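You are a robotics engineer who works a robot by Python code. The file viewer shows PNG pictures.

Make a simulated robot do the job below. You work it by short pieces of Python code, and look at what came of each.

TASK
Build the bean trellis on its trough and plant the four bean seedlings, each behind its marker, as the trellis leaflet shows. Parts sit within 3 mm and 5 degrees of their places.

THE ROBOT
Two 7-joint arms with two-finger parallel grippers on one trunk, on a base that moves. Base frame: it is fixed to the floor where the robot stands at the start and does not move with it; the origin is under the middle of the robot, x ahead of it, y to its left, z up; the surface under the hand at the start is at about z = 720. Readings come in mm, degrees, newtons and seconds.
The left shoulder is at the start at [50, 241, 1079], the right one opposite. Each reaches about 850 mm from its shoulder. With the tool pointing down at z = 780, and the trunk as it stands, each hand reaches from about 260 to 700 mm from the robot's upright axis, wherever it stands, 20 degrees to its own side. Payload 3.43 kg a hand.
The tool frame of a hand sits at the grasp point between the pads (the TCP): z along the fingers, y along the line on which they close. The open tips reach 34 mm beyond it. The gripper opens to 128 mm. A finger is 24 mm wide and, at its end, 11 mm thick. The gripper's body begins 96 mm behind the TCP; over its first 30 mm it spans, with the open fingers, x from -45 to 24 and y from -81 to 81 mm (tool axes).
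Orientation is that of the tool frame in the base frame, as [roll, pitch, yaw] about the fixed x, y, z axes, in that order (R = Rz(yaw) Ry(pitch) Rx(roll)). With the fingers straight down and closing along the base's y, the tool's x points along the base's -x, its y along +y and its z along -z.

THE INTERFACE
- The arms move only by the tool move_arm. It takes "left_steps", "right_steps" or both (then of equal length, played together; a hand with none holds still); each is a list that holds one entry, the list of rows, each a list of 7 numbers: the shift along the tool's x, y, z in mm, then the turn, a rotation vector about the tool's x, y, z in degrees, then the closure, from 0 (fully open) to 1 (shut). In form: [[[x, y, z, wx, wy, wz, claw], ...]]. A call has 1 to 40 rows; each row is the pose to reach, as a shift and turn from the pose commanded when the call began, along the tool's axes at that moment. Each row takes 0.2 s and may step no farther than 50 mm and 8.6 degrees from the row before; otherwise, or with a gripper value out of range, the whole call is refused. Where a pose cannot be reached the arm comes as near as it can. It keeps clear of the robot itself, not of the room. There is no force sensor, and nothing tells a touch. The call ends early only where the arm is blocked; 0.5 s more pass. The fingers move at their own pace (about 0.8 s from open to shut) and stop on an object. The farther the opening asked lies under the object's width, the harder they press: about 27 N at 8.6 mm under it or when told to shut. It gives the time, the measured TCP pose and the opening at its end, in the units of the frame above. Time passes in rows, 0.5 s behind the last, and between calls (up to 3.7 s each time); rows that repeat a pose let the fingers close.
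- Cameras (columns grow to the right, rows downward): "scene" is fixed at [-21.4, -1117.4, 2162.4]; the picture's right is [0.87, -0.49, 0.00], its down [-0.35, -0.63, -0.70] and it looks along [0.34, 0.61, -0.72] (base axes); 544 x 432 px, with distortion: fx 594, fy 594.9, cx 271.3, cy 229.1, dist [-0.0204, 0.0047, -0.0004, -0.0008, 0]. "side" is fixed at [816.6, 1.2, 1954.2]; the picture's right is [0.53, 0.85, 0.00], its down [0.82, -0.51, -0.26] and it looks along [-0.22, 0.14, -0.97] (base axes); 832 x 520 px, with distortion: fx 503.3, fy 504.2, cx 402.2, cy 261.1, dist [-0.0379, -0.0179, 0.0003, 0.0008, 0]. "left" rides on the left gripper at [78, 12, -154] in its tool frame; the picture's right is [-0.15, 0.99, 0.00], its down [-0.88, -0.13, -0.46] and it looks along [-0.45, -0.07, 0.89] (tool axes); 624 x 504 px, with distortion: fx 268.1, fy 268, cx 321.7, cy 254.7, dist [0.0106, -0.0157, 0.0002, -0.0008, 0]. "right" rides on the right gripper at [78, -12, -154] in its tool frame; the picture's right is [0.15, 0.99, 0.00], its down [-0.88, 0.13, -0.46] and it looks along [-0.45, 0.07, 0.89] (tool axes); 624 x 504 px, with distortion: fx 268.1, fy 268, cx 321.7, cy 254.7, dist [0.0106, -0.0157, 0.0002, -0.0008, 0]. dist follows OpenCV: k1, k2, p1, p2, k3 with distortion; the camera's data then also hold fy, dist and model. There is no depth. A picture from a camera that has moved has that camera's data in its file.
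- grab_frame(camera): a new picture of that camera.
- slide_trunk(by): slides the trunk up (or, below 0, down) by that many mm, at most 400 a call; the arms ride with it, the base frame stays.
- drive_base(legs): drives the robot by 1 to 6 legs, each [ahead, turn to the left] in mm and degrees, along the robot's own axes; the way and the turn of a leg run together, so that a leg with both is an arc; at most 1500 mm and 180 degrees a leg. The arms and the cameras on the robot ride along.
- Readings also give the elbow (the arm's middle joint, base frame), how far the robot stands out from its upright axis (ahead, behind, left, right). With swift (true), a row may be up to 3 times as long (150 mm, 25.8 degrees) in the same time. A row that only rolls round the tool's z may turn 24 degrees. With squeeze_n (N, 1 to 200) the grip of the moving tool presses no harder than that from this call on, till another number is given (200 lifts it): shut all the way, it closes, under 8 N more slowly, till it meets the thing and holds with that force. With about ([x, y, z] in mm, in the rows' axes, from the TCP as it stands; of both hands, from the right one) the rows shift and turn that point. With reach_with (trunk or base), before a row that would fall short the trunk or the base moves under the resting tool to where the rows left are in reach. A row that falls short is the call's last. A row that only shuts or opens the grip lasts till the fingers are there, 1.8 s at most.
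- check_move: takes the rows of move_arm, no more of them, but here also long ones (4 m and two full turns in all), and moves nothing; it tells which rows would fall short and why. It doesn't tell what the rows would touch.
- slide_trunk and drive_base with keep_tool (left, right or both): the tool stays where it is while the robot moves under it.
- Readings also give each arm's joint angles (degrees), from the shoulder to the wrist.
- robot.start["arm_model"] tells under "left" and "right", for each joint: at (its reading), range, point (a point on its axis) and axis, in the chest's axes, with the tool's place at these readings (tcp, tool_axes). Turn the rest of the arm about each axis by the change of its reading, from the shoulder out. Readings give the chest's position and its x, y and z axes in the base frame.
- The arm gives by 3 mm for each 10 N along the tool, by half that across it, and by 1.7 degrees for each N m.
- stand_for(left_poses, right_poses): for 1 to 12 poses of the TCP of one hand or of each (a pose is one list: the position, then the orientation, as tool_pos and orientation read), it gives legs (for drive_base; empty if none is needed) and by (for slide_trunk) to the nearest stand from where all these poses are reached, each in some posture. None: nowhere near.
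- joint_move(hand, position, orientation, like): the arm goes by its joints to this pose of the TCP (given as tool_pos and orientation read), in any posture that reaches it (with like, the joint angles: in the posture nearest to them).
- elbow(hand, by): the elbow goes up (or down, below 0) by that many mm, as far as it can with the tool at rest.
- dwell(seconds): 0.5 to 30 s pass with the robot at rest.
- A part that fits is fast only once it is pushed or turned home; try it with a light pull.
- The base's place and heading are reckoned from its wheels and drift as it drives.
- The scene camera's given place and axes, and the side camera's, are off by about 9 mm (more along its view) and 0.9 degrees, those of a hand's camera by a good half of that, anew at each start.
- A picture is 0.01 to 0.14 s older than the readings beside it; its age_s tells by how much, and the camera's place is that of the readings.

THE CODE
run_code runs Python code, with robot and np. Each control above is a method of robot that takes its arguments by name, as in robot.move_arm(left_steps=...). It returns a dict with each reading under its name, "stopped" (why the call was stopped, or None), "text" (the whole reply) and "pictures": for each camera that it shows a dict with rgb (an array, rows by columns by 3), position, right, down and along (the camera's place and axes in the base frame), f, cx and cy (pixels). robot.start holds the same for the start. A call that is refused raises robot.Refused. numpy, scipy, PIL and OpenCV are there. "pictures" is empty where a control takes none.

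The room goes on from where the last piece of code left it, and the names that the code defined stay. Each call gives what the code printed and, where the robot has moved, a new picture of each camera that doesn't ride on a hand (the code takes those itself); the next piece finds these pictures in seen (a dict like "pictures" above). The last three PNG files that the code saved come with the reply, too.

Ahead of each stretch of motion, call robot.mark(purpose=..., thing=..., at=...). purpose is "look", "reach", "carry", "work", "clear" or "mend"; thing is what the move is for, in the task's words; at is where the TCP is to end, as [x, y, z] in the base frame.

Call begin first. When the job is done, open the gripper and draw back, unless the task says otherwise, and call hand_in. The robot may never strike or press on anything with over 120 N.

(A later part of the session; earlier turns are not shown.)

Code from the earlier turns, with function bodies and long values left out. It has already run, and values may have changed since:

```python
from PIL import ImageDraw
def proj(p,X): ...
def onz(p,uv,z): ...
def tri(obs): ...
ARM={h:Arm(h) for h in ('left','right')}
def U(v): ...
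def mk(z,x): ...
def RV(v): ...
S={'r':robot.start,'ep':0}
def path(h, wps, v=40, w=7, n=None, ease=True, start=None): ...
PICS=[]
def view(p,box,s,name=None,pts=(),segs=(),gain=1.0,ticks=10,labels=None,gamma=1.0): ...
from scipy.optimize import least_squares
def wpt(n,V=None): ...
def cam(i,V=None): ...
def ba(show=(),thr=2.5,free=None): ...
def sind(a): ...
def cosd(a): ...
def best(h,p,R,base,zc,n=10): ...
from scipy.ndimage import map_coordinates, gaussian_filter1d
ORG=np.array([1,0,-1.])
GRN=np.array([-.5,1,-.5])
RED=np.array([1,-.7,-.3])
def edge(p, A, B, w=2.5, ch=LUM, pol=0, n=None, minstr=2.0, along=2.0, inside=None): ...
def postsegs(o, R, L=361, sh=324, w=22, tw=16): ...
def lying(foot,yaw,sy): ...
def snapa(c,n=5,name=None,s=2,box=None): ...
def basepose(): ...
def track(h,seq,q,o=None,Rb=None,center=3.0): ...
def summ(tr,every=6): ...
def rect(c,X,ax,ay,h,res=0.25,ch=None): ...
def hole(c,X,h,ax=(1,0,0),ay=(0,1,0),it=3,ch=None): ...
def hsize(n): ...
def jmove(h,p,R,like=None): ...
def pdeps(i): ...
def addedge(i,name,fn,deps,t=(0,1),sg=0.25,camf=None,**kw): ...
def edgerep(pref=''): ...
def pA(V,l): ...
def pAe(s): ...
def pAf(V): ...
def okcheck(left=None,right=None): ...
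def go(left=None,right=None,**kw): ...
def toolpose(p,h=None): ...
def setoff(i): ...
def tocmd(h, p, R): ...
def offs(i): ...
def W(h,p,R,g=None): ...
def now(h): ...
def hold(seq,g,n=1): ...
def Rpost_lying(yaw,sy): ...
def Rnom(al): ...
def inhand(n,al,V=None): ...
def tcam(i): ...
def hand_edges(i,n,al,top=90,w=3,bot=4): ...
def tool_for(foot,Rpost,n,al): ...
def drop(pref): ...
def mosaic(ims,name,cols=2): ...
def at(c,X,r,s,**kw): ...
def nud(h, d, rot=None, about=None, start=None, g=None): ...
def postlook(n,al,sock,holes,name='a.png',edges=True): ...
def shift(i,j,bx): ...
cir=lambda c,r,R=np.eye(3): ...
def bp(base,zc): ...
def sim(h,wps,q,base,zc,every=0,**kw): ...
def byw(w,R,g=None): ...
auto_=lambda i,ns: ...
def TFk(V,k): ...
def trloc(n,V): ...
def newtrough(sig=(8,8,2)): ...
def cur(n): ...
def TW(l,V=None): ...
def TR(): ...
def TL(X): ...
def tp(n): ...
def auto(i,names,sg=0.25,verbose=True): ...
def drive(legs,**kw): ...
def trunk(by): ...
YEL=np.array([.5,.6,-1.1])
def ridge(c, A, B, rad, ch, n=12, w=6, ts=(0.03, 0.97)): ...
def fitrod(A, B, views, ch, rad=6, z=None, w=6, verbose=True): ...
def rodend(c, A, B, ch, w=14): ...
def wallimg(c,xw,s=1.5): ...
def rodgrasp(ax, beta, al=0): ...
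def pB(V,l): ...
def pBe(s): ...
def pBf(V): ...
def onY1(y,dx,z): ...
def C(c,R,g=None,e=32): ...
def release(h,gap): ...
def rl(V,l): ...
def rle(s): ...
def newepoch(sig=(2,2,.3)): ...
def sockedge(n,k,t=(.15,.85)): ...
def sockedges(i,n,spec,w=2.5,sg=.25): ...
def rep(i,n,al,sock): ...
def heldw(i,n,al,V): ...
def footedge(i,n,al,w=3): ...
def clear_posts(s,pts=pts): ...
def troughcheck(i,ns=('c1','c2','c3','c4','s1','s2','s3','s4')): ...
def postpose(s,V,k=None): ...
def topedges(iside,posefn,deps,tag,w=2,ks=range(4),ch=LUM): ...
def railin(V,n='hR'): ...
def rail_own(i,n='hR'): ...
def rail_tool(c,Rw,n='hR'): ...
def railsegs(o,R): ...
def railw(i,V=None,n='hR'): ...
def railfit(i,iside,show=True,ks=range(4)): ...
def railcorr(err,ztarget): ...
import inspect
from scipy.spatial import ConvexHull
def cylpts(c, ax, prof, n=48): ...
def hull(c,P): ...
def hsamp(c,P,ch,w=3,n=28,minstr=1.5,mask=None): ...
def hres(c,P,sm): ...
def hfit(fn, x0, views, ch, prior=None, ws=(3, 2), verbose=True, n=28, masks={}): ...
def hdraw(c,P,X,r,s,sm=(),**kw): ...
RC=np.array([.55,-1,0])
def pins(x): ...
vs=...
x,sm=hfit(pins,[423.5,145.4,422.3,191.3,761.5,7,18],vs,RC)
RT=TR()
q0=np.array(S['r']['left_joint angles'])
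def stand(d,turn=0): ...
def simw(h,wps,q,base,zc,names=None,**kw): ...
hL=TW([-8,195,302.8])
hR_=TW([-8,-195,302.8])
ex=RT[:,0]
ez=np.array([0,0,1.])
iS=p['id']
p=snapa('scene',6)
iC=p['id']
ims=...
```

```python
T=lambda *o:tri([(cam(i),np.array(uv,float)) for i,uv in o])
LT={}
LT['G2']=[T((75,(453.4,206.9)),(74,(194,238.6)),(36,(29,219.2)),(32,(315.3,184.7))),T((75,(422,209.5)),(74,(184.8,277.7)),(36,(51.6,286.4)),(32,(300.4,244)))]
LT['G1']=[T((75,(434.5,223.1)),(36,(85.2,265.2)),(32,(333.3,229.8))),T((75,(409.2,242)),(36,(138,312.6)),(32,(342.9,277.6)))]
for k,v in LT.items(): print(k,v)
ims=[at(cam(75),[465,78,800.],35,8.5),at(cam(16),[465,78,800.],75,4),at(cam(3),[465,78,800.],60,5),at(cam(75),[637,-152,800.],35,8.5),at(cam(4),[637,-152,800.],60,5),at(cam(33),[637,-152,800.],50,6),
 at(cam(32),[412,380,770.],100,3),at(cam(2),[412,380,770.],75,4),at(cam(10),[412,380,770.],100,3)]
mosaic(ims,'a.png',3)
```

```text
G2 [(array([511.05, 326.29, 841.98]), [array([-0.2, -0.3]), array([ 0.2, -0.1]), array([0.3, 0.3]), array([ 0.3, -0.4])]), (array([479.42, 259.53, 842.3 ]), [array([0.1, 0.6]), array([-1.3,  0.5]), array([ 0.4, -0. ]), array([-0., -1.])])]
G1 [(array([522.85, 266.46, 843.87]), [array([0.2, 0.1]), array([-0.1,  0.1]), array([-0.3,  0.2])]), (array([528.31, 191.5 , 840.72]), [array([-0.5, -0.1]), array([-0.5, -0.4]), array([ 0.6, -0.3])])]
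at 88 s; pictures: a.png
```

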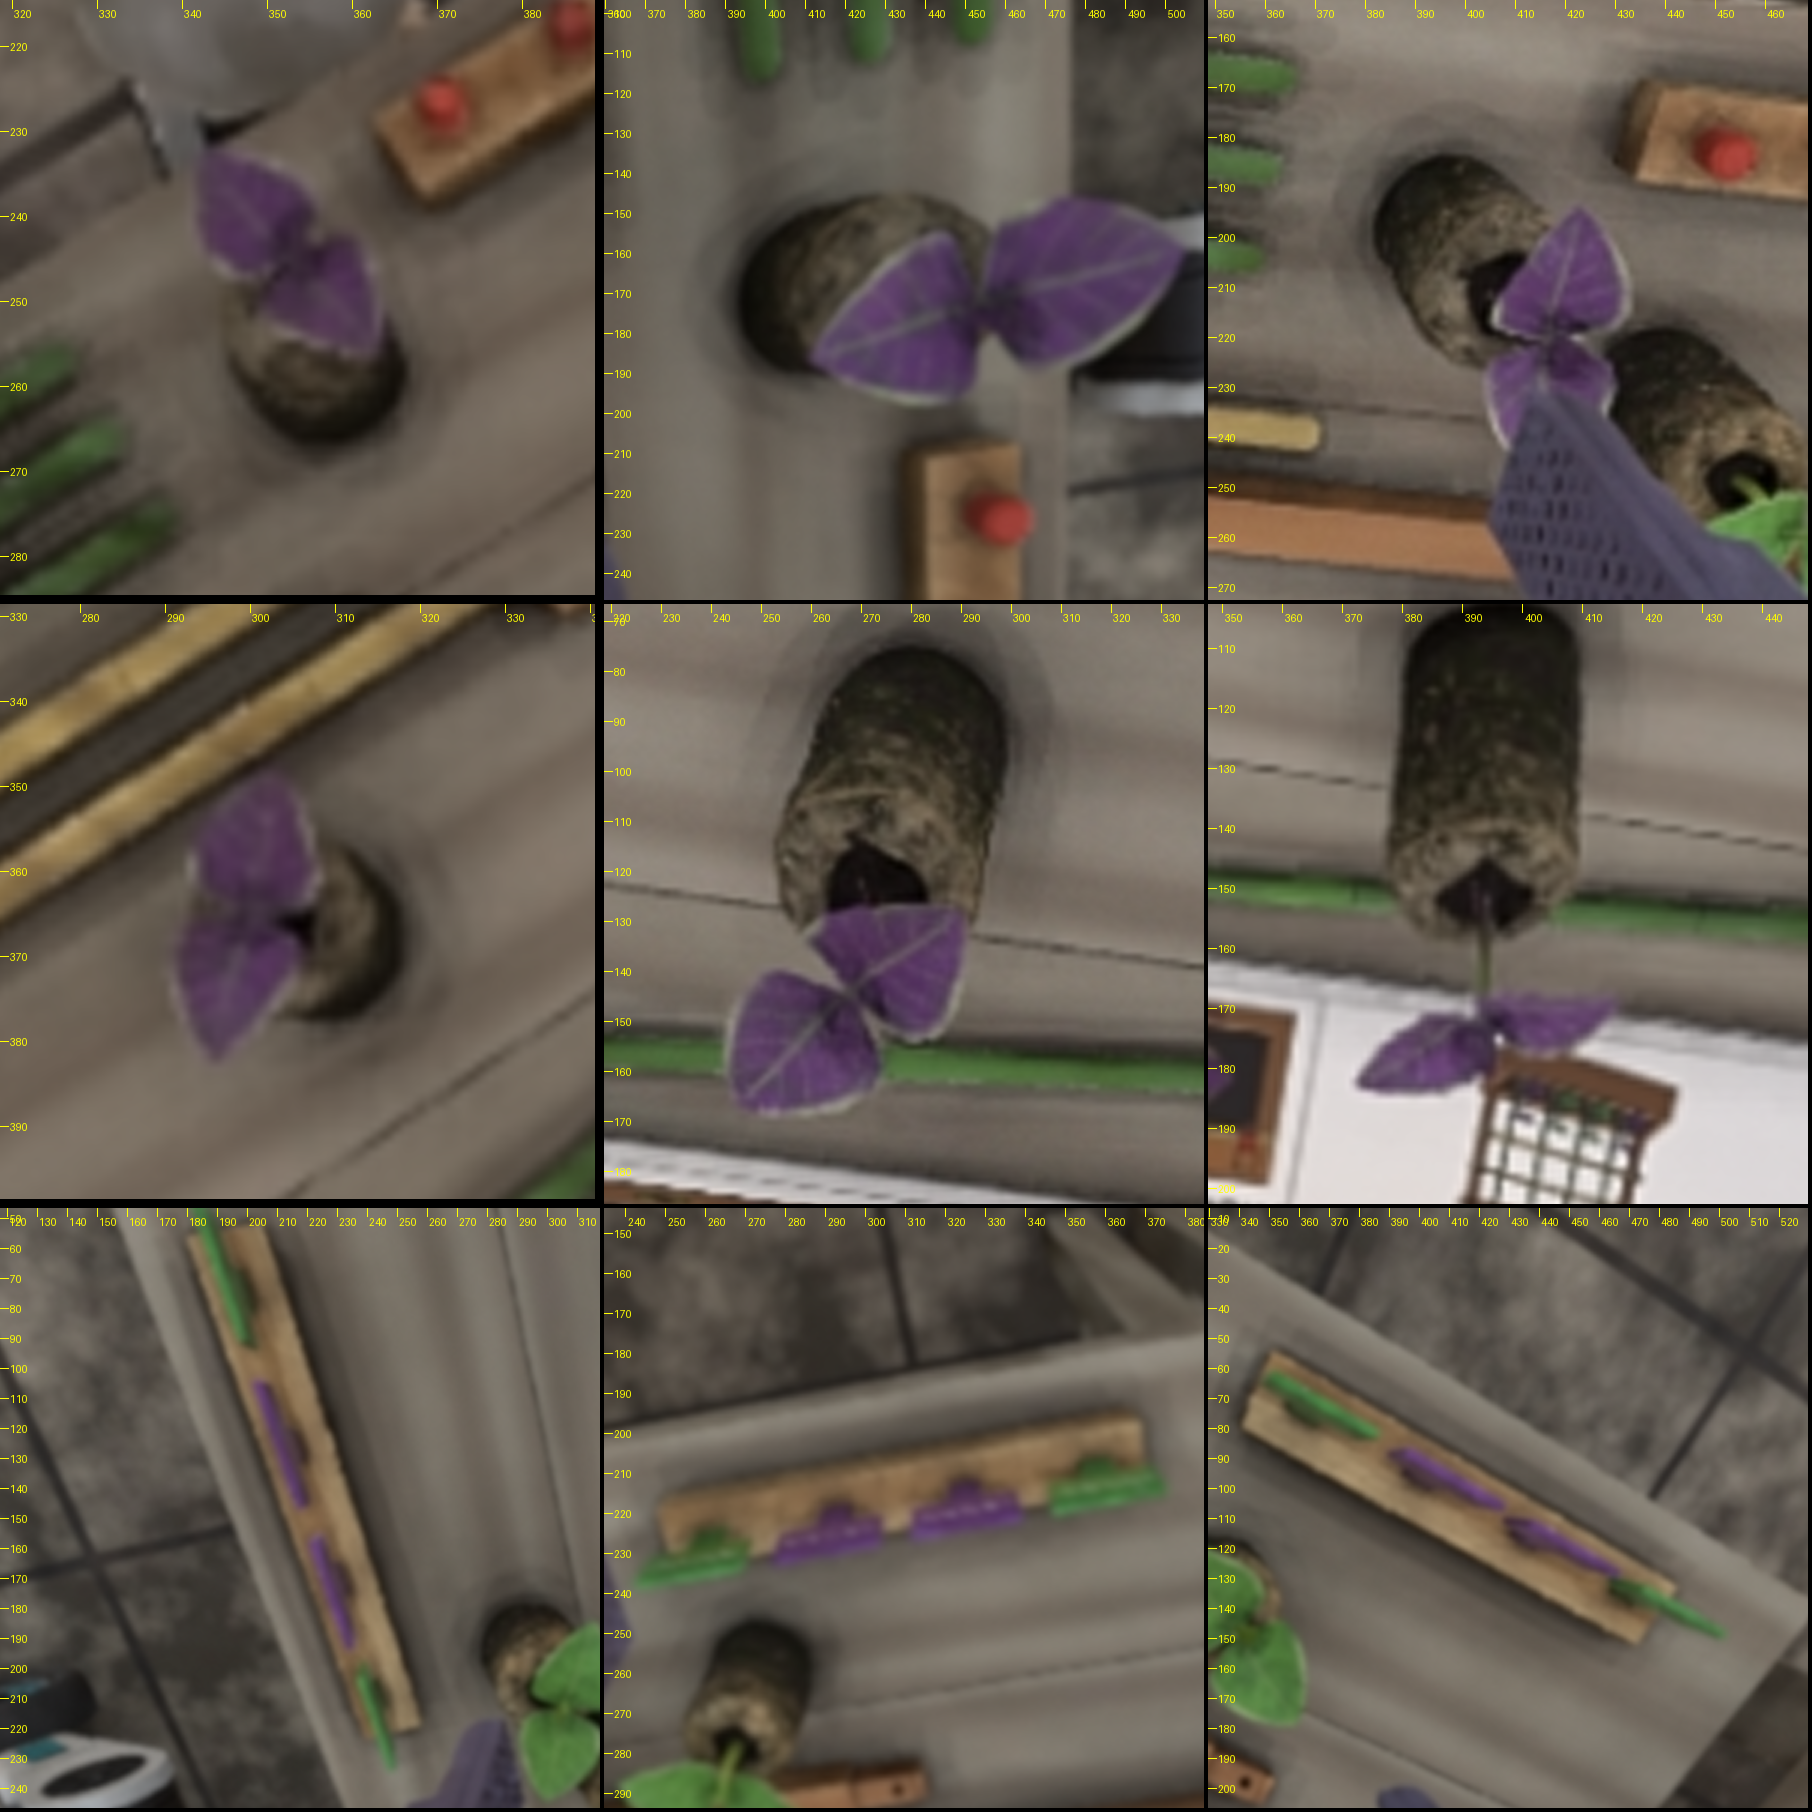

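```python
LT['P1']=[T((75,(342.9,232)),(16,(505.3,159.8)),(3,(423,194))),T((75,(363.1,256.6)),(16,(410.8,186.3)))]
LT['P2']=[T((75,(302.9,348.1)),(4,(291.2,127)),(33,(415.8,168.3))),T((75,(296,382.6)),(4,(244.8,167.4)),(33,(372.3,183)))]
for k,v in LT.items(): a,b=v[0][0],v[1][0]; print(k,a,b,'mid',(a+b)/2,'yaw',np.degrees(np.arctan2(*(a-b)[1::-1])).round(1),np.linalg.norm(a-b).round(1))
def boxpts(c,R,h): return np.asarray(c)+np.array([[i,j,k] for i in(-1,1) for j in(-1,1) for k in(-1,1)])*np.asarray(h)@R.T
PUR=np.array([.2,-1,.8])
def plates(x):
    R=RV([0,0,x[3]]); return [boxpts(np.array([x[0],x[1],x[2]-x[6]/2])+R@[0,x[4]*(k-1.5),0],R,[x[7]/2,x[5]/2,x[6]/2]) for k in range(4)]
x0=np.array([412,377,792,1.6,55,44,28,3.])
vs=[74,32,2,10,75]
mosaic([hdraw(cam(i),plates(x0),[412,377,780.],r,450/r) for i,r in zip(vs,(60,100,75,100,45))],'a.png',3)
def pot(x): return [cylpts([x[0],x[1],719.5],[0,0,1],[(0,x[2]-2),(3,x[2]),(x[4]-4,x[3]),(x[4],x[3]-3)])]
PC={k:(v[0][0]+v[1][0])[:2]/2 for k,v in LT.items()}
mosaic([hdraw(cam(i),pot([*PC[k],23,23,80]),[*PC[k],770.],r,300/r) for k,i,r in [('P2',4,50),('P2',33,45),('P2',76,25),('P1',3,50),('P1',76,25),('G2',36,60),('G2',74,35),('G1',10,60),('G1',76,30)]],'b.png',3)
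```

```text
G2 [511.05 326.29 841.98] [479.42 259.53 842.3 ] mid [495.24 292.91 842.14] yaw 64.7 73.9
G1 [522.85 266.46 843.87] [528.31 191.5  840.72] mid [525.58 228.98 842.29] yaw 94.2 75.2
P1 [426.84  73.76 842.8 ] [515.81  80.14 890.4 ] mid [471.32  76.95 866.6 ] yaw -175.9 101.1
P2 [ 610.14 -134.51  841.41] [ 666.62 -184.06  842.45] mid [ 638.38 -159.28  841.93] yaw 138.7 75.1
at 88 s; pictures: a.png, b.png
```

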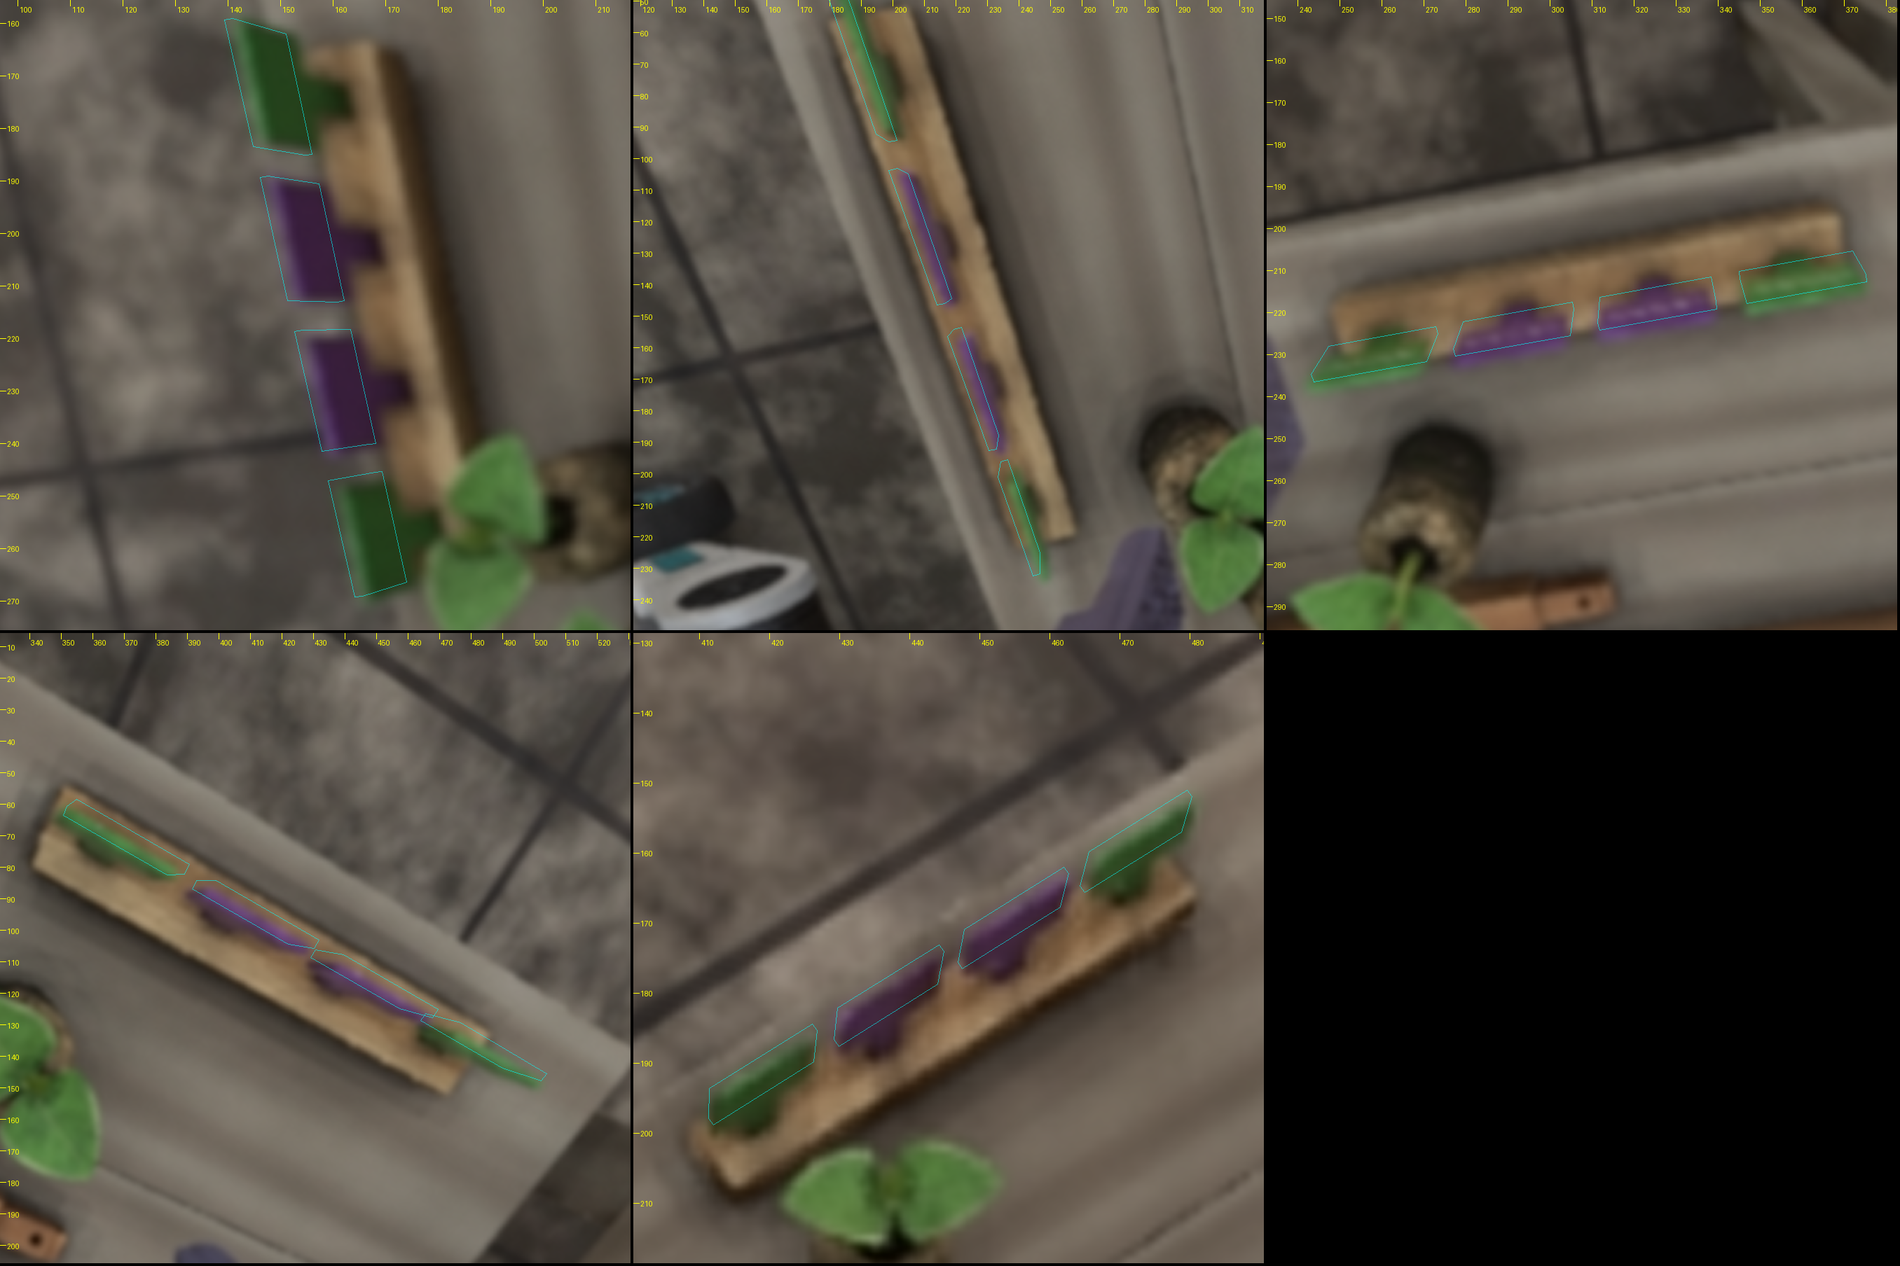

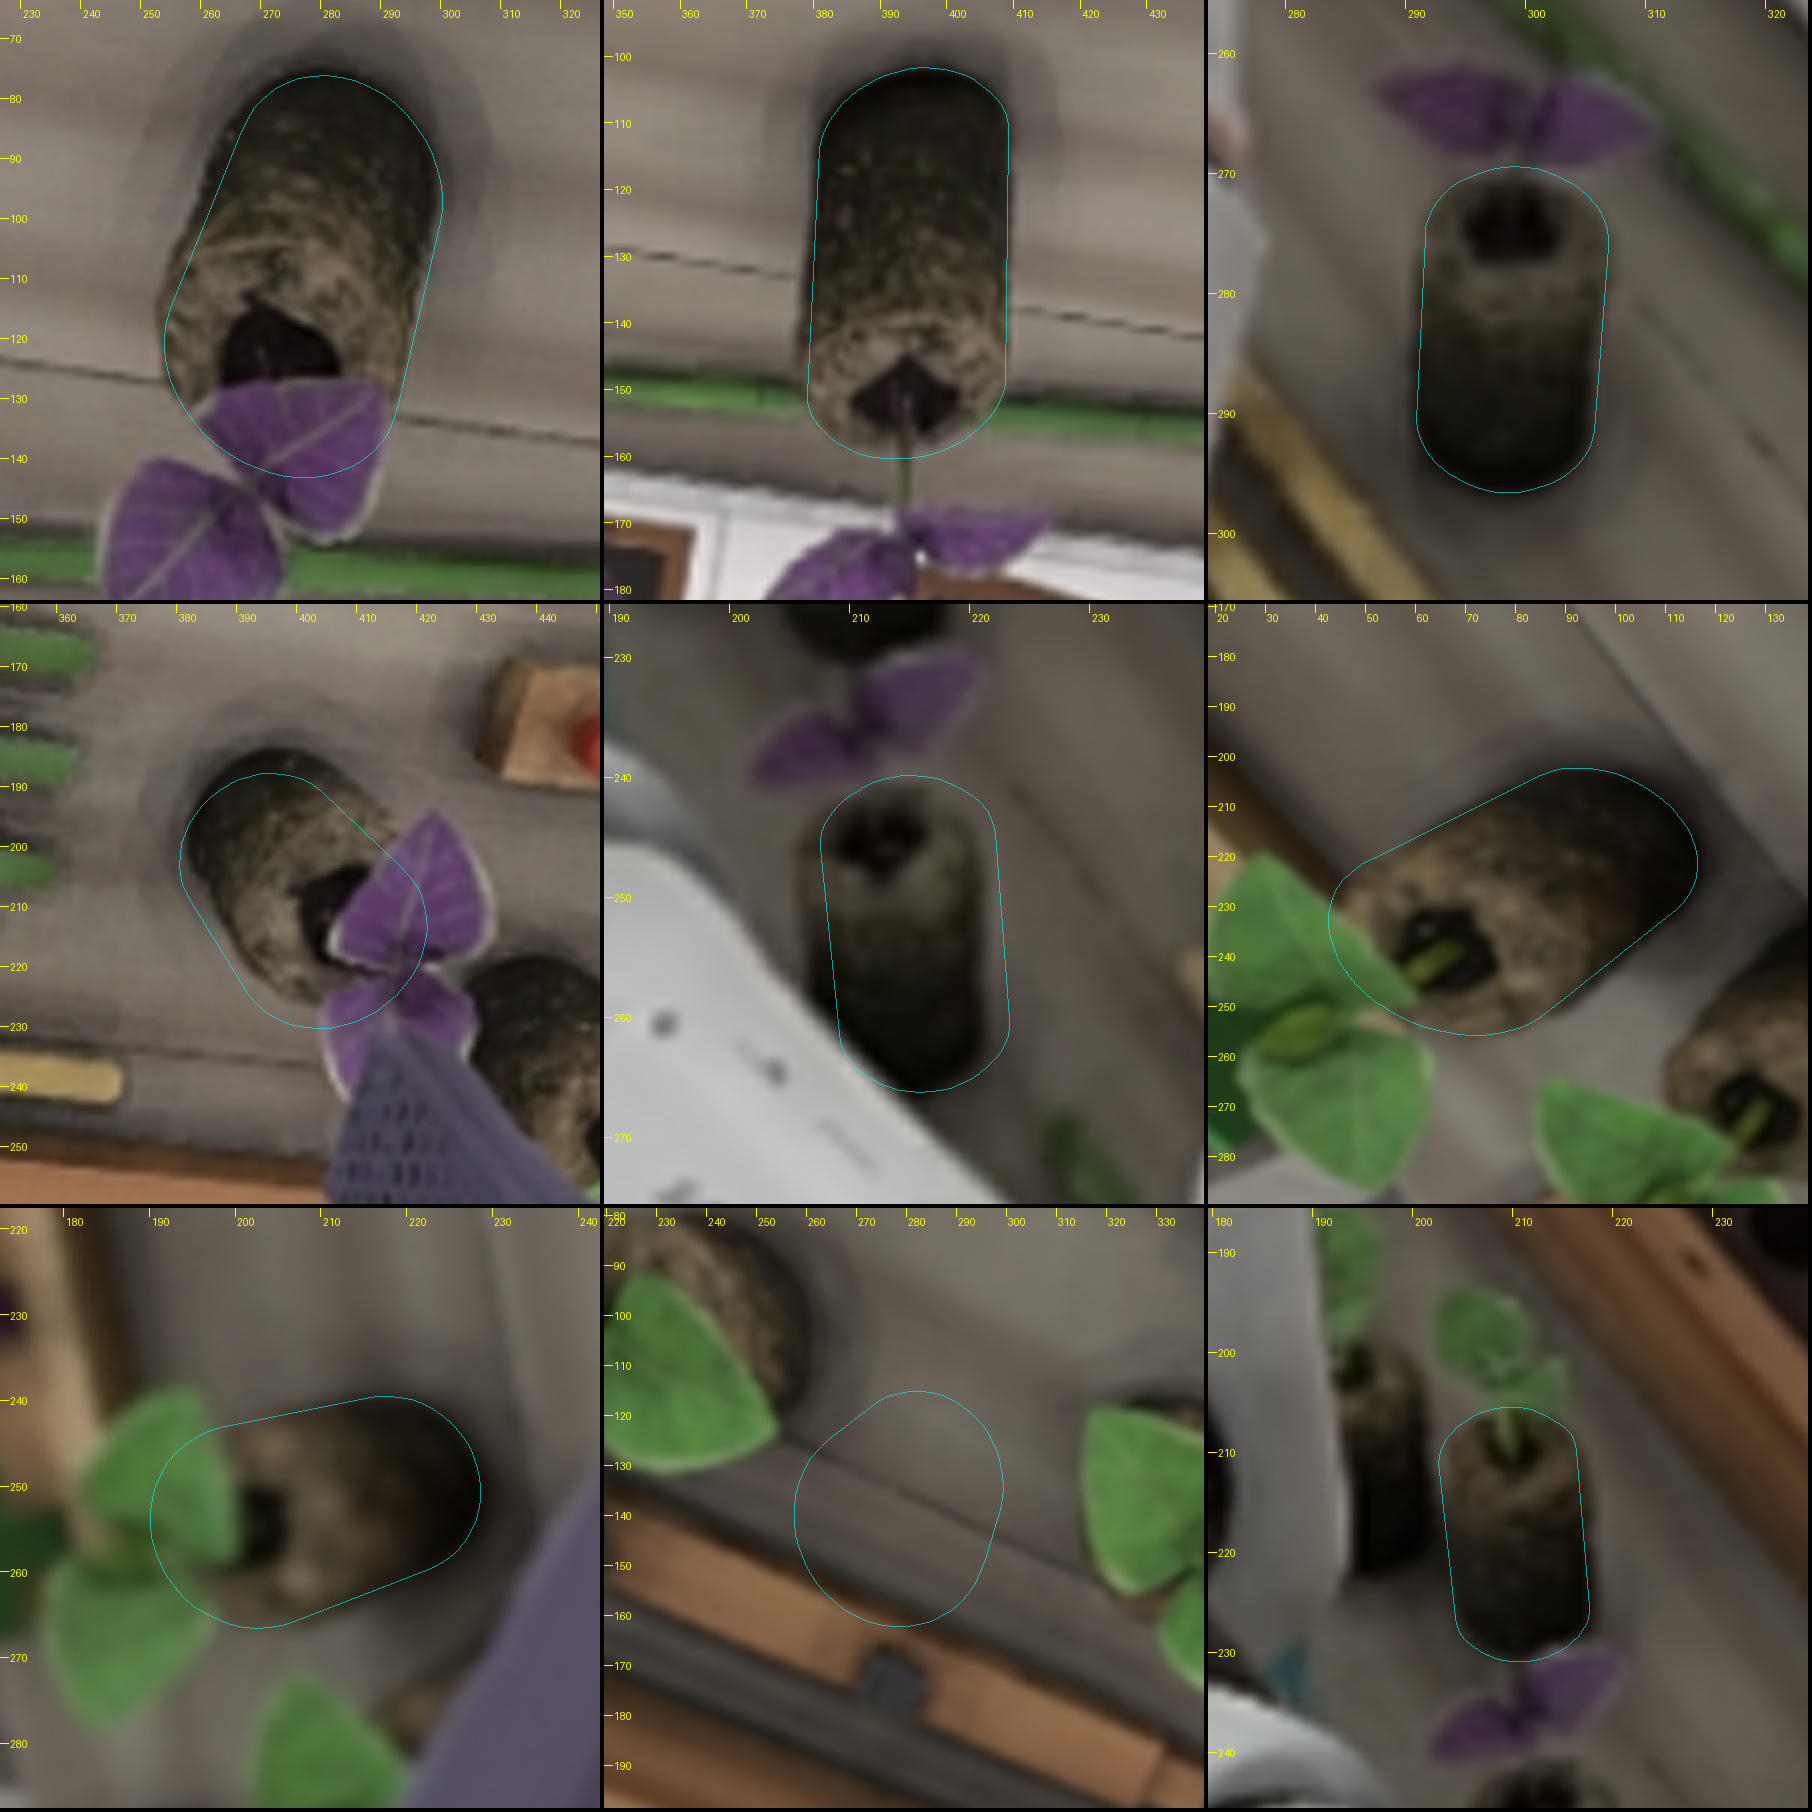

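```python
b=onz(cam(75),np.array((363.1,256.6)),842); b2=onz(cam(16),np.array((410.8,186.3)),842); print(b,b2)
LT['P1'][1]=((b+b2)/2,None)
SEED={}
for k,v in LT.items(): a,b=v[0][0],v[1][0]; SEED[k]=np.array([*((a+b)/2)[:2],np.degrees(np.arctan2(*(a-b)[1::-1]))%180]); print(k,SEED[k])
def seedpts(x,y,yaw,z0=719.5):
    R=RV([0,0,yaw]); L=[[u*s,v*21*np.sqrt(max(0,1-((u-13)/25.5)**2)),z] for s in(-1,1) for u in np.linspace(0,38,7) for v in(-1,-.5,0,.5,1) for z in(112,126)]
    return np.r_[np.array(L)@R.T+[x,y,z0],cylpts([x,y,z0],[0,0,1],[(z,23) for z in(10,30,50,65,77)]+[(78,12),(90,3),(100,3),(110,3)],16)]
def gridbox(c,R,h,st=8):
    ax=[np.linspace(-k,k,max(2,int(2*k/st)+1)) for k in h]; P=np.stack(np.meshgrid(*ax,indexing='ij'),-1).reshape(-1,3); P=P[(np.abs(np.abs(P)-h)<1e-6).any(1)]; return np.asarray(c)+P@R.T
def line(a,b,r=0,st=6):
    a=np.array(a,float); b=np.array(b,float); L=np.linalg.norm(b-a); return cylpts(a,b-a,[(s,r) for s in np.linspace(0,L,int(L/st)+2)],6)
OBST={k:seedpts(*v) for k,v in SEED.items()}
Rm=RV([0,0,1.6]); MK=[np.array([414.5,377,790])+Rm@[0,55*(k-1.5),0] for k in range(4)]
for k in range(4): OBST['M%d'%k]=gridbox(MK[k]-[0,0,14],Rm,[1.5,22,14],5)
OBST['mholder']=gridbox([414.5,377,732],Rm,[13,100,12]); OBST['pholder']=gridbox([422.6,168,731],Rm,[13,40,12])
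OBST['trough']=gridbox(TW([-55,0,-40]),RT,[75,220,40],12)
for s,n in((1,'postL'),(-1,'postR')): OBST[n]=np.r_[gridbox(TW([0,195*s,140]),RT,[11,11,140]),gridbox(TW([0,195*s,304]),RT,[8,8,12],4),gridbox(TW([-21,195*s,105]),RT,[10,8,12]),gridbox(TW([-21,195*s,195]),RT,[10,8,12])]
OBST['rail']=gridbox(TW([0,0,285.5]),RT,[17,220,6],5)
OBST['leaflet']=np.array([[782+t*151+(45-y)*.027,y,722+t*263] for t in np.linspace(0,1,20) for y in np.linspace(-373,50,28)])
def gboxes(h,gap):
    g=gap/2; s=1 if h=='left' else -1; B=[]
    for k in(-1,1): B+=[([0,k*(g+5.5),12],[12,5.5,22]),([0,k*(g+8.5),-53],[12.5,8.5,44])]
    B+=[([0,0,-116],[24,max(63,g+17),20]),([-10,0,-125],[35,35,29]),([0,0,-210],[48,48,78]),([68,12*s,-168],[30,20,20])]
    return np.array([b[0] for b in B],float),np.array([b[1] for b in B],float)
def gdist(h,p,R,gap,P):
    c,hh=gboxes(h,gap); L=(P-p)@R; q=np.abs(L[:,None,:]-c)-hh; d=np.linalg.norm(np.maximum(q,0),axis=2)+np.minimum(q.max(2),0); k=np.unravel_index(d.argmin(),d.shape); return d[k],k[1]
def clr(h,p,R,gap,skip=(),thr=40):
    out={}
    for n,P in OBST.items():
        if n in skip: continue
        d,k=gdist(h,p,R,gap,P)
        if d<thr: out[n]=(round(float(d),1),int(k))
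    return out
def pinR(a,up):   # tool axes in the pin frame (x: along the pin to its tip, z: up); tool pitched down by a
    return mk([cosd(a),0,-sind(a)],np.array([sind(a),0,cosd(a)])*up)
def pinpick(yaw): return np.column_stack([[0,0,-1],np.cross([cosd(yaw),sind(yaw),0],[0,0,-1]),[cosd(yaw),sind(yaw),0]])  # pin frame; its 'up' (the side the wrist is on) toward yaw
import itertools,io,contextlib
def simq(h,wps,q,base,zc):
    o,Rb=bp(base,zc); q=np.array(q,float); TRK=[]
    for wp in wps:
        p,R=ARM[h].fk(q); seq=path(h,[(a,b,0) for a,b in (wp if isinstance(wp,list) else [wp])],start=(o+Rb@p,Rb@R,0),ease=False)
        tr=track(h,seq,q,o,Rb); q=tr[-1][0]; TRK+=tr
    Q=np.array([t[0] for t in TRK]); return max(t[1] for t in TRK),min(t[3] for t in TRK),np.abs(Q[:,5]).min(),np.abs(np.diff(Q,axis=0)).sum(0).max(),Q[:,1].max(),q
for d in(-110,-150):
 base=stand(d)
 for a in (25,45):
  for yaw in(90,120,150,180):
   for up in(1,-1):
    Rt=pinR(a,up); Rp=pinpick(yaw)@Rt; Ri=RT@Rt; wps=[]; cl=[]
    for X,H in(([422,190.4,758],hL),([423.2,145.6,758],hR_)):
        X=np.array(X); g=X-26*Rp[:,2]; cl.append(min([v[0] for v in clr('left',g,Rp,30,skip=('pholder',)).values()]+[40])); e=H-ex*8-26*Ri[:,2]
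        wps+=[(g+[0,0,60],Rp),(g,Rp),(g+[0,0,60],Rp),(e-ex*50,Ri),(e,Ri),(e-ex*50,Ri)]
    r=simq('left',wps,q0,base,1224)
    print(d,a,yaw,up,'clear',cl,'err %.1f marg %.0f q6min %.0f travel %.0f q2max %.0f'%r[:5])
```

```text
[502.58  84.05 842.  ] [501.05  84.62 842.  ]
G2 [495.24 292.91  64.65]
G1 [525.58 228.98  94.17]
P1 [464.33  79.05   8.03]
P2 [ 638.38 -159.28  138.74]
-110 25 90 1 clear [12.9, 23.6] err 0.9 marg 2 q6min 15 travel 309 q2max 119
-110 25 90 -1 clear [12.2, 23.6] err 0.8 marg 2 q6min 19 travel 471 q2max 117
-110 25 120 1 clear [28.8, 40] err 18.0 marg 2 q6min 34 travel 614 q2max 120
-110 25 120 -1 clear [28.8, 40] err 319.0 marg 2 q6min 36 travel 312 q2max 81
-110 25 150 1 clear [39.4, 33.4] err 33.4 marg 2 q6min 31 travel 821 q2max 119
-110 25 150 -1 clear [39.4, 33.4] err 319.0 marg 2 q6min 55 travel 385 q2max 75
-110 25 180 1 clear [40, 27.2] err 37.1 marg 2 q6min 26 travel 987 q2max 121
-110 25 180 -1 clear [40, 27.2] err 319.0 marg 2 q6min 69 travel 411 q2max 67
-110 45 90 1 clear [-10.8, -6.0] err 0.2 marg 12 q6min 18 travel 359 q2max 113
-110 45 90 -1 clear [-10.8, -6.0] err 0.2 marg 11 q6min 20 travel 427 q2max 109
-110 45 120 1 clear [17.5, 38.3] err 4.6 marg 2 q6min 13 travel 772 q2max 112
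-110 45 120 -1 clear [17.5, 31.9] err 44.0 marg 2 q6min 0 travel 573 q2max 145
-110 45 150 1 clear [36.1, 34.1] err 36.3 marg 2 q6min 29 travel 891 q2max 119
-110 45 150 -1 clear [36.1, 34.1] err 61.8 marg 2 q6min 0 travel 701 q2max 145
-110 45 180 1 clear [40, 27.9] err 64.2 marg 2 q6min 43 travel 1054 q2max 134
-110 45 180 -1 clear [40, 27.9] err 145.3 marg 2 q6min 2 travel 674 q2max 145
-150 25 90 1 clear [12.9, 23.6] err 0.2 marg 9 q6min 17 travel 303 q2max 113
-150 25 90 -1 clear [12.2, 23.6] err 0.2 marg 9 q6min 21 travel 458 q2max 110
-150 25 120 1 clear [28.8, 40] err 0.2 marg 5 q6min 17 travel 462 q2max 113
-150 25 120 -1 clear [28.8, 40] err 329.2 marg 2 q6min 36 travel 326 q2max 78
-150 25 150 1 clear [39.4, 33.4] err 6.2 marg 2 q6min 28 travel 697 q2max 109
-150 25 150 -1 clear [39.4, 33.4] err 329.2 marg 2 q6min 55 travel 347 q2max 74
-150 25 180 1 clear [40, 27.2] err 7.2 marg 2 q6min 27 travel 833 q2max 109
-150 25 180 -1 clear [40, 27.2] err 329.2 marg 2 q6min 73 travel 345 q2max 70
-150 45 90 1 clear [-10.8, -6.0] err 0.2 marg 11 q6min 23 travel 346 q2max 102
-150 45 90 -1 clear [-10.8, -6.0] err 0.2 marg 11 q6min 25 travel 425 q2max 101
-150 45 120 1 clear [17.5, 38.3] err 0.2 marg 8 q6min 12 travel 684 q2max 106
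-150 45 120 -1 clear [17.5, 31.9] err 109.6 marg 2 q6min 1 travel 724 q2max 145
-150 45 150 1 clear [36.1, 34.1] err 14.9 marg 2 q6min 38 travel 887 q2max 103
-150 45 150 -1 clear [36.1, 34.1] err 40.7 marg 2 q6min 1 travel 688 q2max 145
-150 45 180 1 clear [40, 27.9] err 35.8 marg 2 q6min 52 travel 1003 q2max 108
-150 45 180 -1 clear [40, 27.9] err 136.1 marg 2 q6min 1 travel 652 q2max 145
at 88 s; pictures: none, as the robot has not moved
```

```python
def pinseq(a,yaw,up):
    Rt=pinR(a,up); Rp=pinpick(yaw)@Rt; Ri=RT@Rt; wps=[]; cl=[]
    for X,H in(([422,190.4,758],hL),([423.2,145.6,758],hR_)):
        X=np.array(X); g=X-26*Rp[:,2]; cl.append(min([v[0] for v in clr('left',g,Rp,30,skip=('pholder',)).values()]+[40])); e=H-ex*8-26*Ri[:,2]
        wps+=[(g+[0,0,60],Rp),(g,Rp),(g+[0,0,60],Rp),(e-ex*50,Ri),(e,Ri),(e-ex*50,Ri)]
    return wps,cl
for d,tn in((-190,0),):
 base=stand(d,tn); print(base)
 for zc in (1080,1150):
  for a,yaw in ((0,0),(15,0),(15,45),(25,45),(25,90),(30,105),(25,0)):
   for up in(1,-1):
    wps,cl=pinseq(a,yaw,up); r=simq('left',wps,q0,base,zc)
    print(d,zc,a,yaw,up,'clear',cl,'err %.1f marg %.0f q6min %.0f travel %.0f q2max %.0f'%r[:5])
```

```text
(np.float64(33.17249928813689), np.float64(47.73980484154619), -9.8)
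-190 1080 0 0 1 clear [40, 18.4] err 0.2 marg 5 q6min 20 travel 274 q2max 107
-190 1080 0 0 -1 clear [40, 18.4] err 0.2 marg 5 q6min 20 travel 285 q2max 107
-190 1080 15 0 1 clear [24.8, 15.4] err 0.2 marg 13 q6min 37 travel 203 q2max 101
-190 1080 15 0 -1 clear [20.5, 15.4] err 0.2 marg 12 q6min 37 travel 212 q2max 101
-190 1080 15 45 1 clear [28.0, 23.8] err 0.2 marg 14 q6min 37 travel 223 q2max 101
-190 1080 15 45 -1 clear [19.8, 23.8] err 0.2 marg 11 q6min 37 travel 339 q2max 101
-190 1080 25 45 1 clear [12.9, 26.2] err 0.2 marg 14 q6min 52 travel 243 q2max 95
-190 1080 25 45 -1 clear [4.1, 8.5] err 0.2 marg 11 q6min 52 travel 337 q2max 95
-190 1080 25 90 1 clear [12.9, 23.6] err 0.2 marg 14 q6min 53 travel 357 q2max 96
-190 1080 25 90 -1 clear [12.2, 23.6] err 0.2 marg 11 q6min 53 travel 532 q2max 96
-190 1080 30 105 1 clear [9.4, 23.7] err 0.2 marg 8 q6min 45 travel 430 q2max 92
-190 1080 30 105 -1 clear [9.4, 23.7] err 365.5 marg 2 q6min 30 travel 282 q2max 87
-190 1080 25 0 1 clear [13.8, 11.9] err 0.2 marg 13 q6min 52 travel 207 q2max 95
-190 1080 25 0 -1 clear [4.1, 11.9] err 0.2 marg 11 q6min 52 travel 217 q2max 95
-190 1150 0 0 1 clear [40, 18.4] err 0.2 marg 4 q6min 22 travel 333 q2max 107
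-190 1150 0 0 -1 clear [40, 18.4] err 0.2 marg 4 q6min 22 travel 342 q2max 107
-190 1150 15 0 1 clear [24.8, 15.4] err 0.2 marg 14 q6min 25 travel 212 q2max 105
-190 1150 15 0 -1 clear [20.5, 15.4] err 0.2 marg 12 q6min 25 travel 217 q2max 105
-190 1150 15 45 1 clear [28.0, 23.8] err 0.2 marg 14 q6min 24 travel 237 q2max 105
-190 1150 15 45 -1 clear [19.8, 23.8] err 0.2 marg 12 q6min 24 travel 297 q2max 105
-190 1150 25 45 1 clear [12.9, 26.2] err 0.2 marg 15 q6min 38 travel 227 q2max 101
-190 1150 25 45 -1 clear [4.1, 8.5] err 0.2 marg 11 q6min 37 travel 318 q2max 101
-190 1150 25 90 1 clear [12.9, 23.6] err 0.2 marg 16 q6min 34 travel 328 q2max 103
-190 1150 25 90 -1 clear [12.2, 23.6] err 0.2 marg 11 q6min 34 travel 506 q2max 104
-190 1150 30 105 1 clear [9.4, 23.7] err 0.2 marg 12 q6min 35 travel 413 q2max 100
-190 1150 30 105 -1 clear [9.4, 23.7] err 354.5 marg 2 q6min 23 travel 320 q2max 85
-190 1150 25 0 1 clear [13.8, 11.9] err 0.2 marg 13 q6min 40 travel 194 q2max 100
-190 1150 25 0 -1 clear [4.1, 11.9] err 0.2 marg 12 q6min 40 travel 211 q2max 100
at 88 s; pictures: none, as the robot has not moved
```

```python
print({k:v for k,v in S['r'].items() if 'stand' in k or 'out' in k})
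robot.mark(purpose='clear',thing='top rail',at=[735,319,1160])
go(left=path('left',[nud('left',[0,0,20]),nud('left',[-4,0,45])],v=25),quiet=True)
robot.mark(purpose='reach',thing='red pin',at=[546,351,1025])
drive([[-190,0]])
trunk(-135)
iL=snapa('left',5,'a.png',2)['id']; iR=snapa('right',4,'b.png',2)['id']; iS=snapa('side',6)['id']; iC=snapa('scene',5)['id']; print(iL,iR,iS,iC)
```

```text
{'stands out': [537.0, 280.0, 546.0, 595.0], "right joints allow a turn about the tool's z of": [290.0, -50.0], "left joints allow a turn about the tool's z of": [130.0, -210.0]}
stopped: None
left tcp [ 547.7  353.  1161.4] err [-0.25  3.61  0.42] rot err [0.17, 0.12, -0.17] gap 58.1 q [129.1, 50.3, -116.7, 91.2, 100.2, -109.3, -44.4] elb [333.6, 472.3, 1352.6]
right tcp [ 432.8 -293.7 1180.2] err [ 0.12  1.74 -1.1 ] rot err [0.13, -0.02, -0.05] gap 128.0 q [111.9, 74.3, -84.7, 137.4, -107.8, 81.2, -117.0] elb [87.5, -500.5, 1263.6]
t 90.6 chest [34.4, 48.8, 1225.4] base [34.5, 49.0, -9.8]
stopped: None dz -134.30000000000018
left tcp [ 548.3  352.6 1025.6] err [ 0.35  3.21 -1.08] rot err [0.17, 0.12, -0.17] gap 58.1 q [128.9, 50.4, -116.5, 91.3, 100.1, -109.3, -44.4] elb [330.6, 473.8, 1217.5]
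right tcp [ 432.6 -293.7 1045.8] err [-0.08  1.74 -1.2 ] rot err [0.13, -0.02, -0.05] gap 128.0 q [111.2, 74.3, -84.1, 137.4, -108.0, 81.3, -117.1] elb [87.3, -501.6, 1129.3]
t 92.7 chest [34.8, 49.5, 1091.1] base [36.3, 48.8, -9.6]
77 78 79 80
at 93 s; pictures: scene, side, a.png, b.png
```

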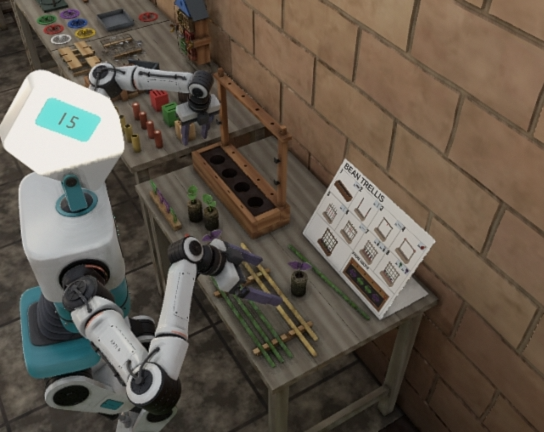

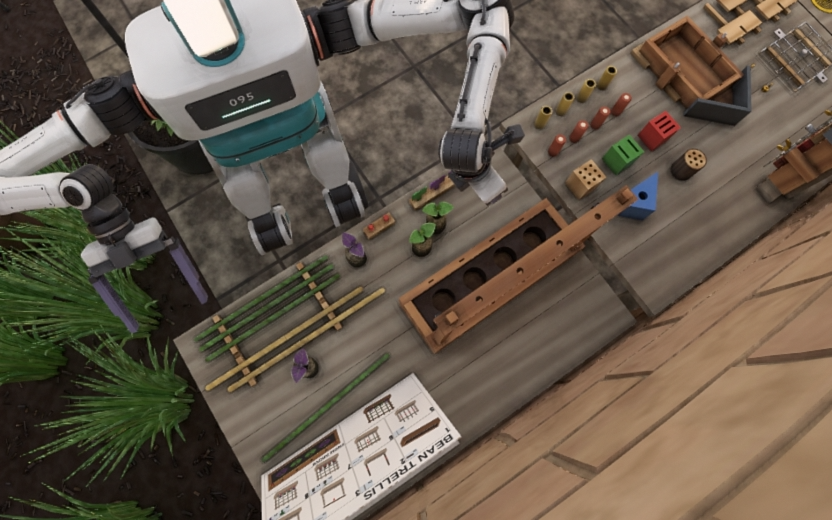

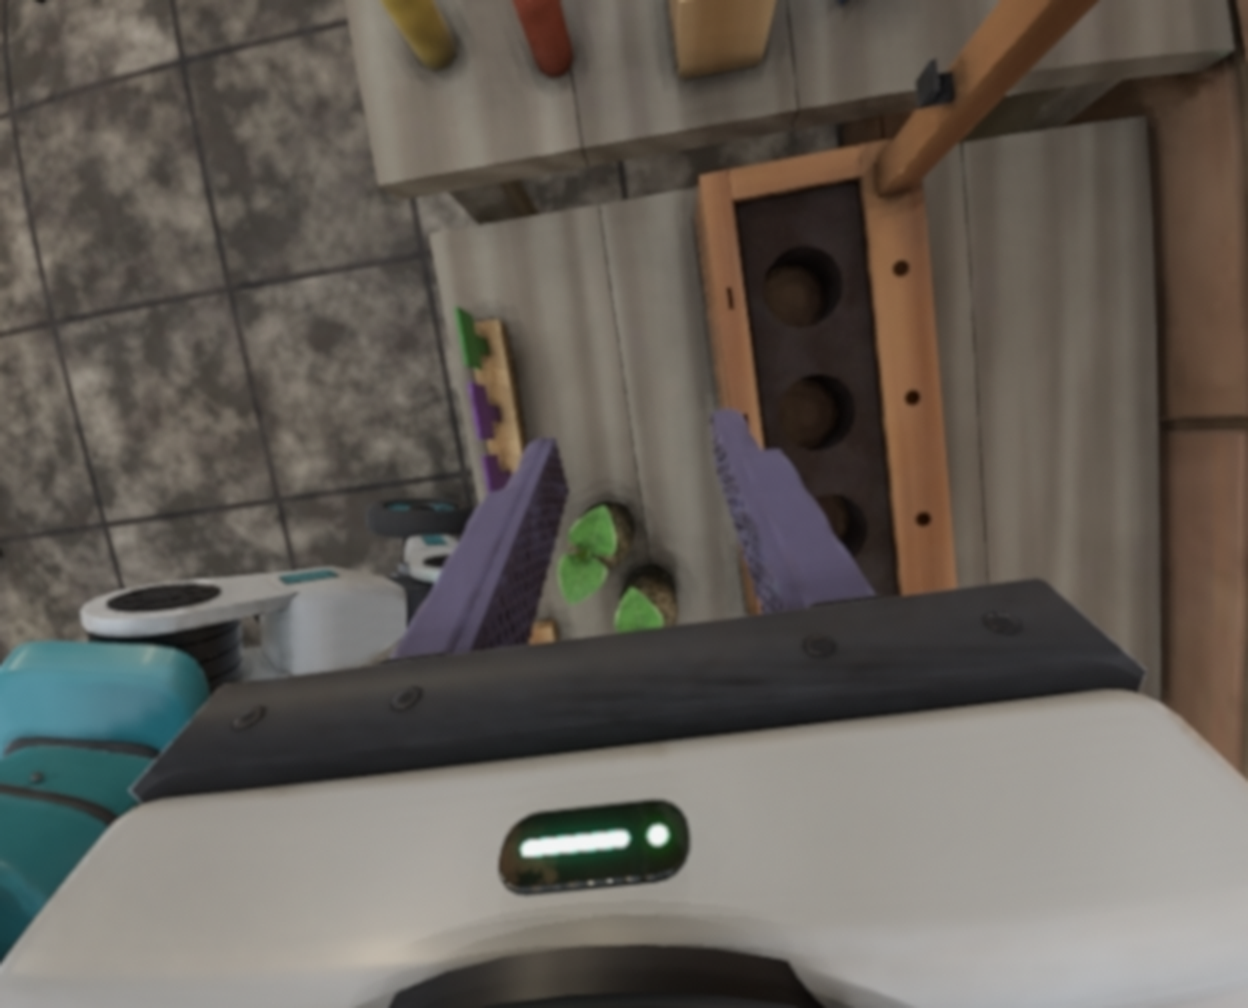

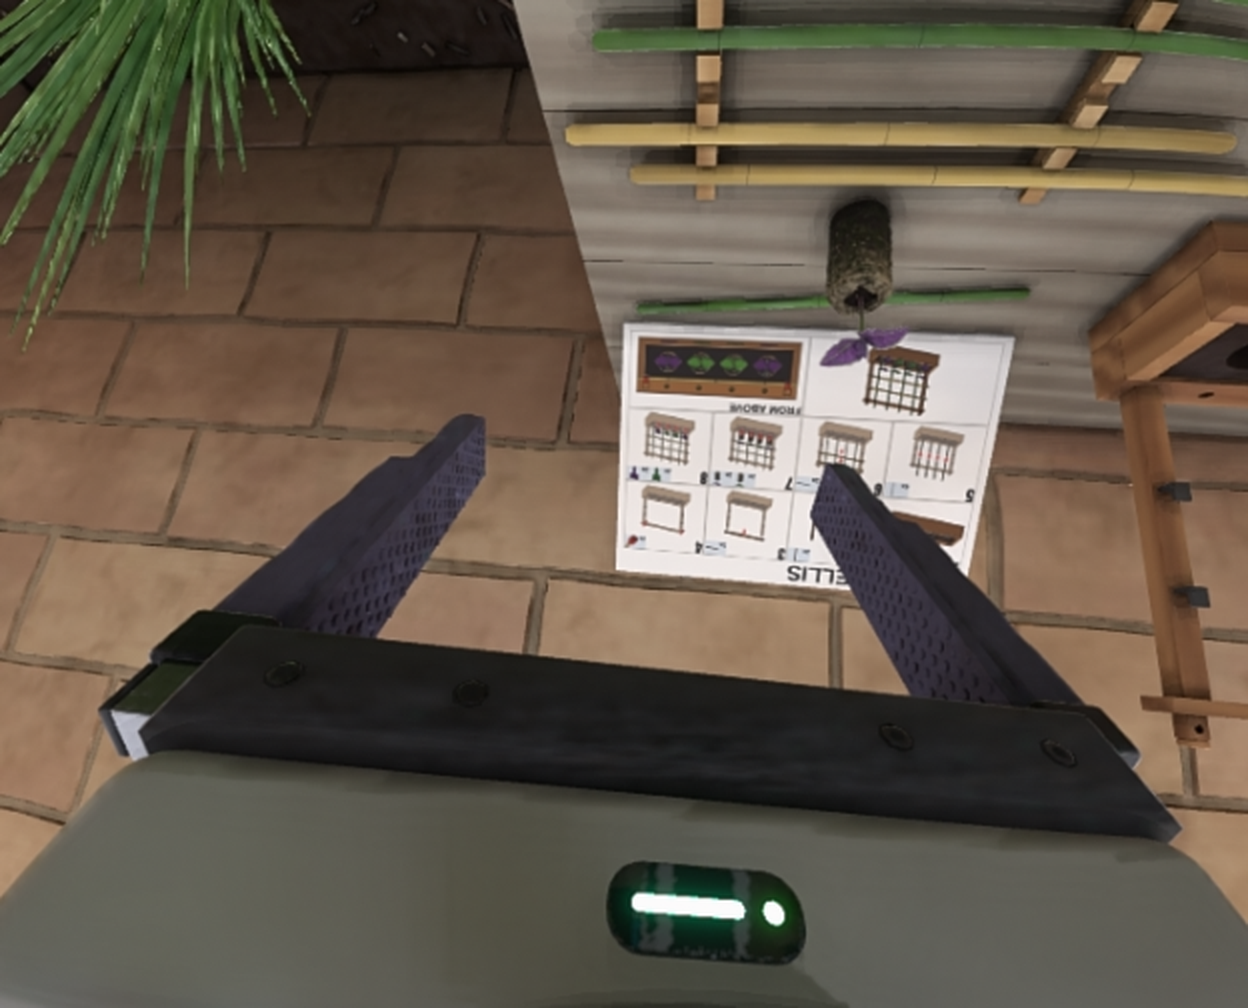

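```python
troughcheck(79,('s1','s2','s3','s4'))
auto(77,['c2','c3','c4','s4'])
ba(show=('ep3',),free=['ep3','n77'])
c=cam(78)
ims=[at(c,wpt(n),14,16,pts=[wpt(n)]) for n in('lBL','lBR')]+[at(cam(77),wpt('tFL'),14,16,pts=[wpt('tFL')]),at(c,hR_,18,12.5,pts=[hR_],segs=postsegs(-1) if False else ())]
mosaic(ims,'a.png',4)
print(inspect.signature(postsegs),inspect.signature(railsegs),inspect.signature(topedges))
```

```text
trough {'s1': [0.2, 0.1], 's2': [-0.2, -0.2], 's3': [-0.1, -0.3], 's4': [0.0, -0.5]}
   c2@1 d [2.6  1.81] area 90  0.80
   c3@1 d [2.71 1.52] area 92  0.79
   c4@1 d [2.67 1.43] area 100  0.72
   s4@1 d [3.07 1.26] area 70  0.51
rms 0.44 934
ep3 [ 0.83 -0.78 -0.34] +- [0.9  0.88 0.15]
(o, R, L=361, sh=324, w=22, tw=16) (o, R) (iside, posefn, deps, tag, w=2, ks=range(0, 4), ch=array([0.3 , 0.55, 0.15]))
at 93 s; pictures: a.png
```

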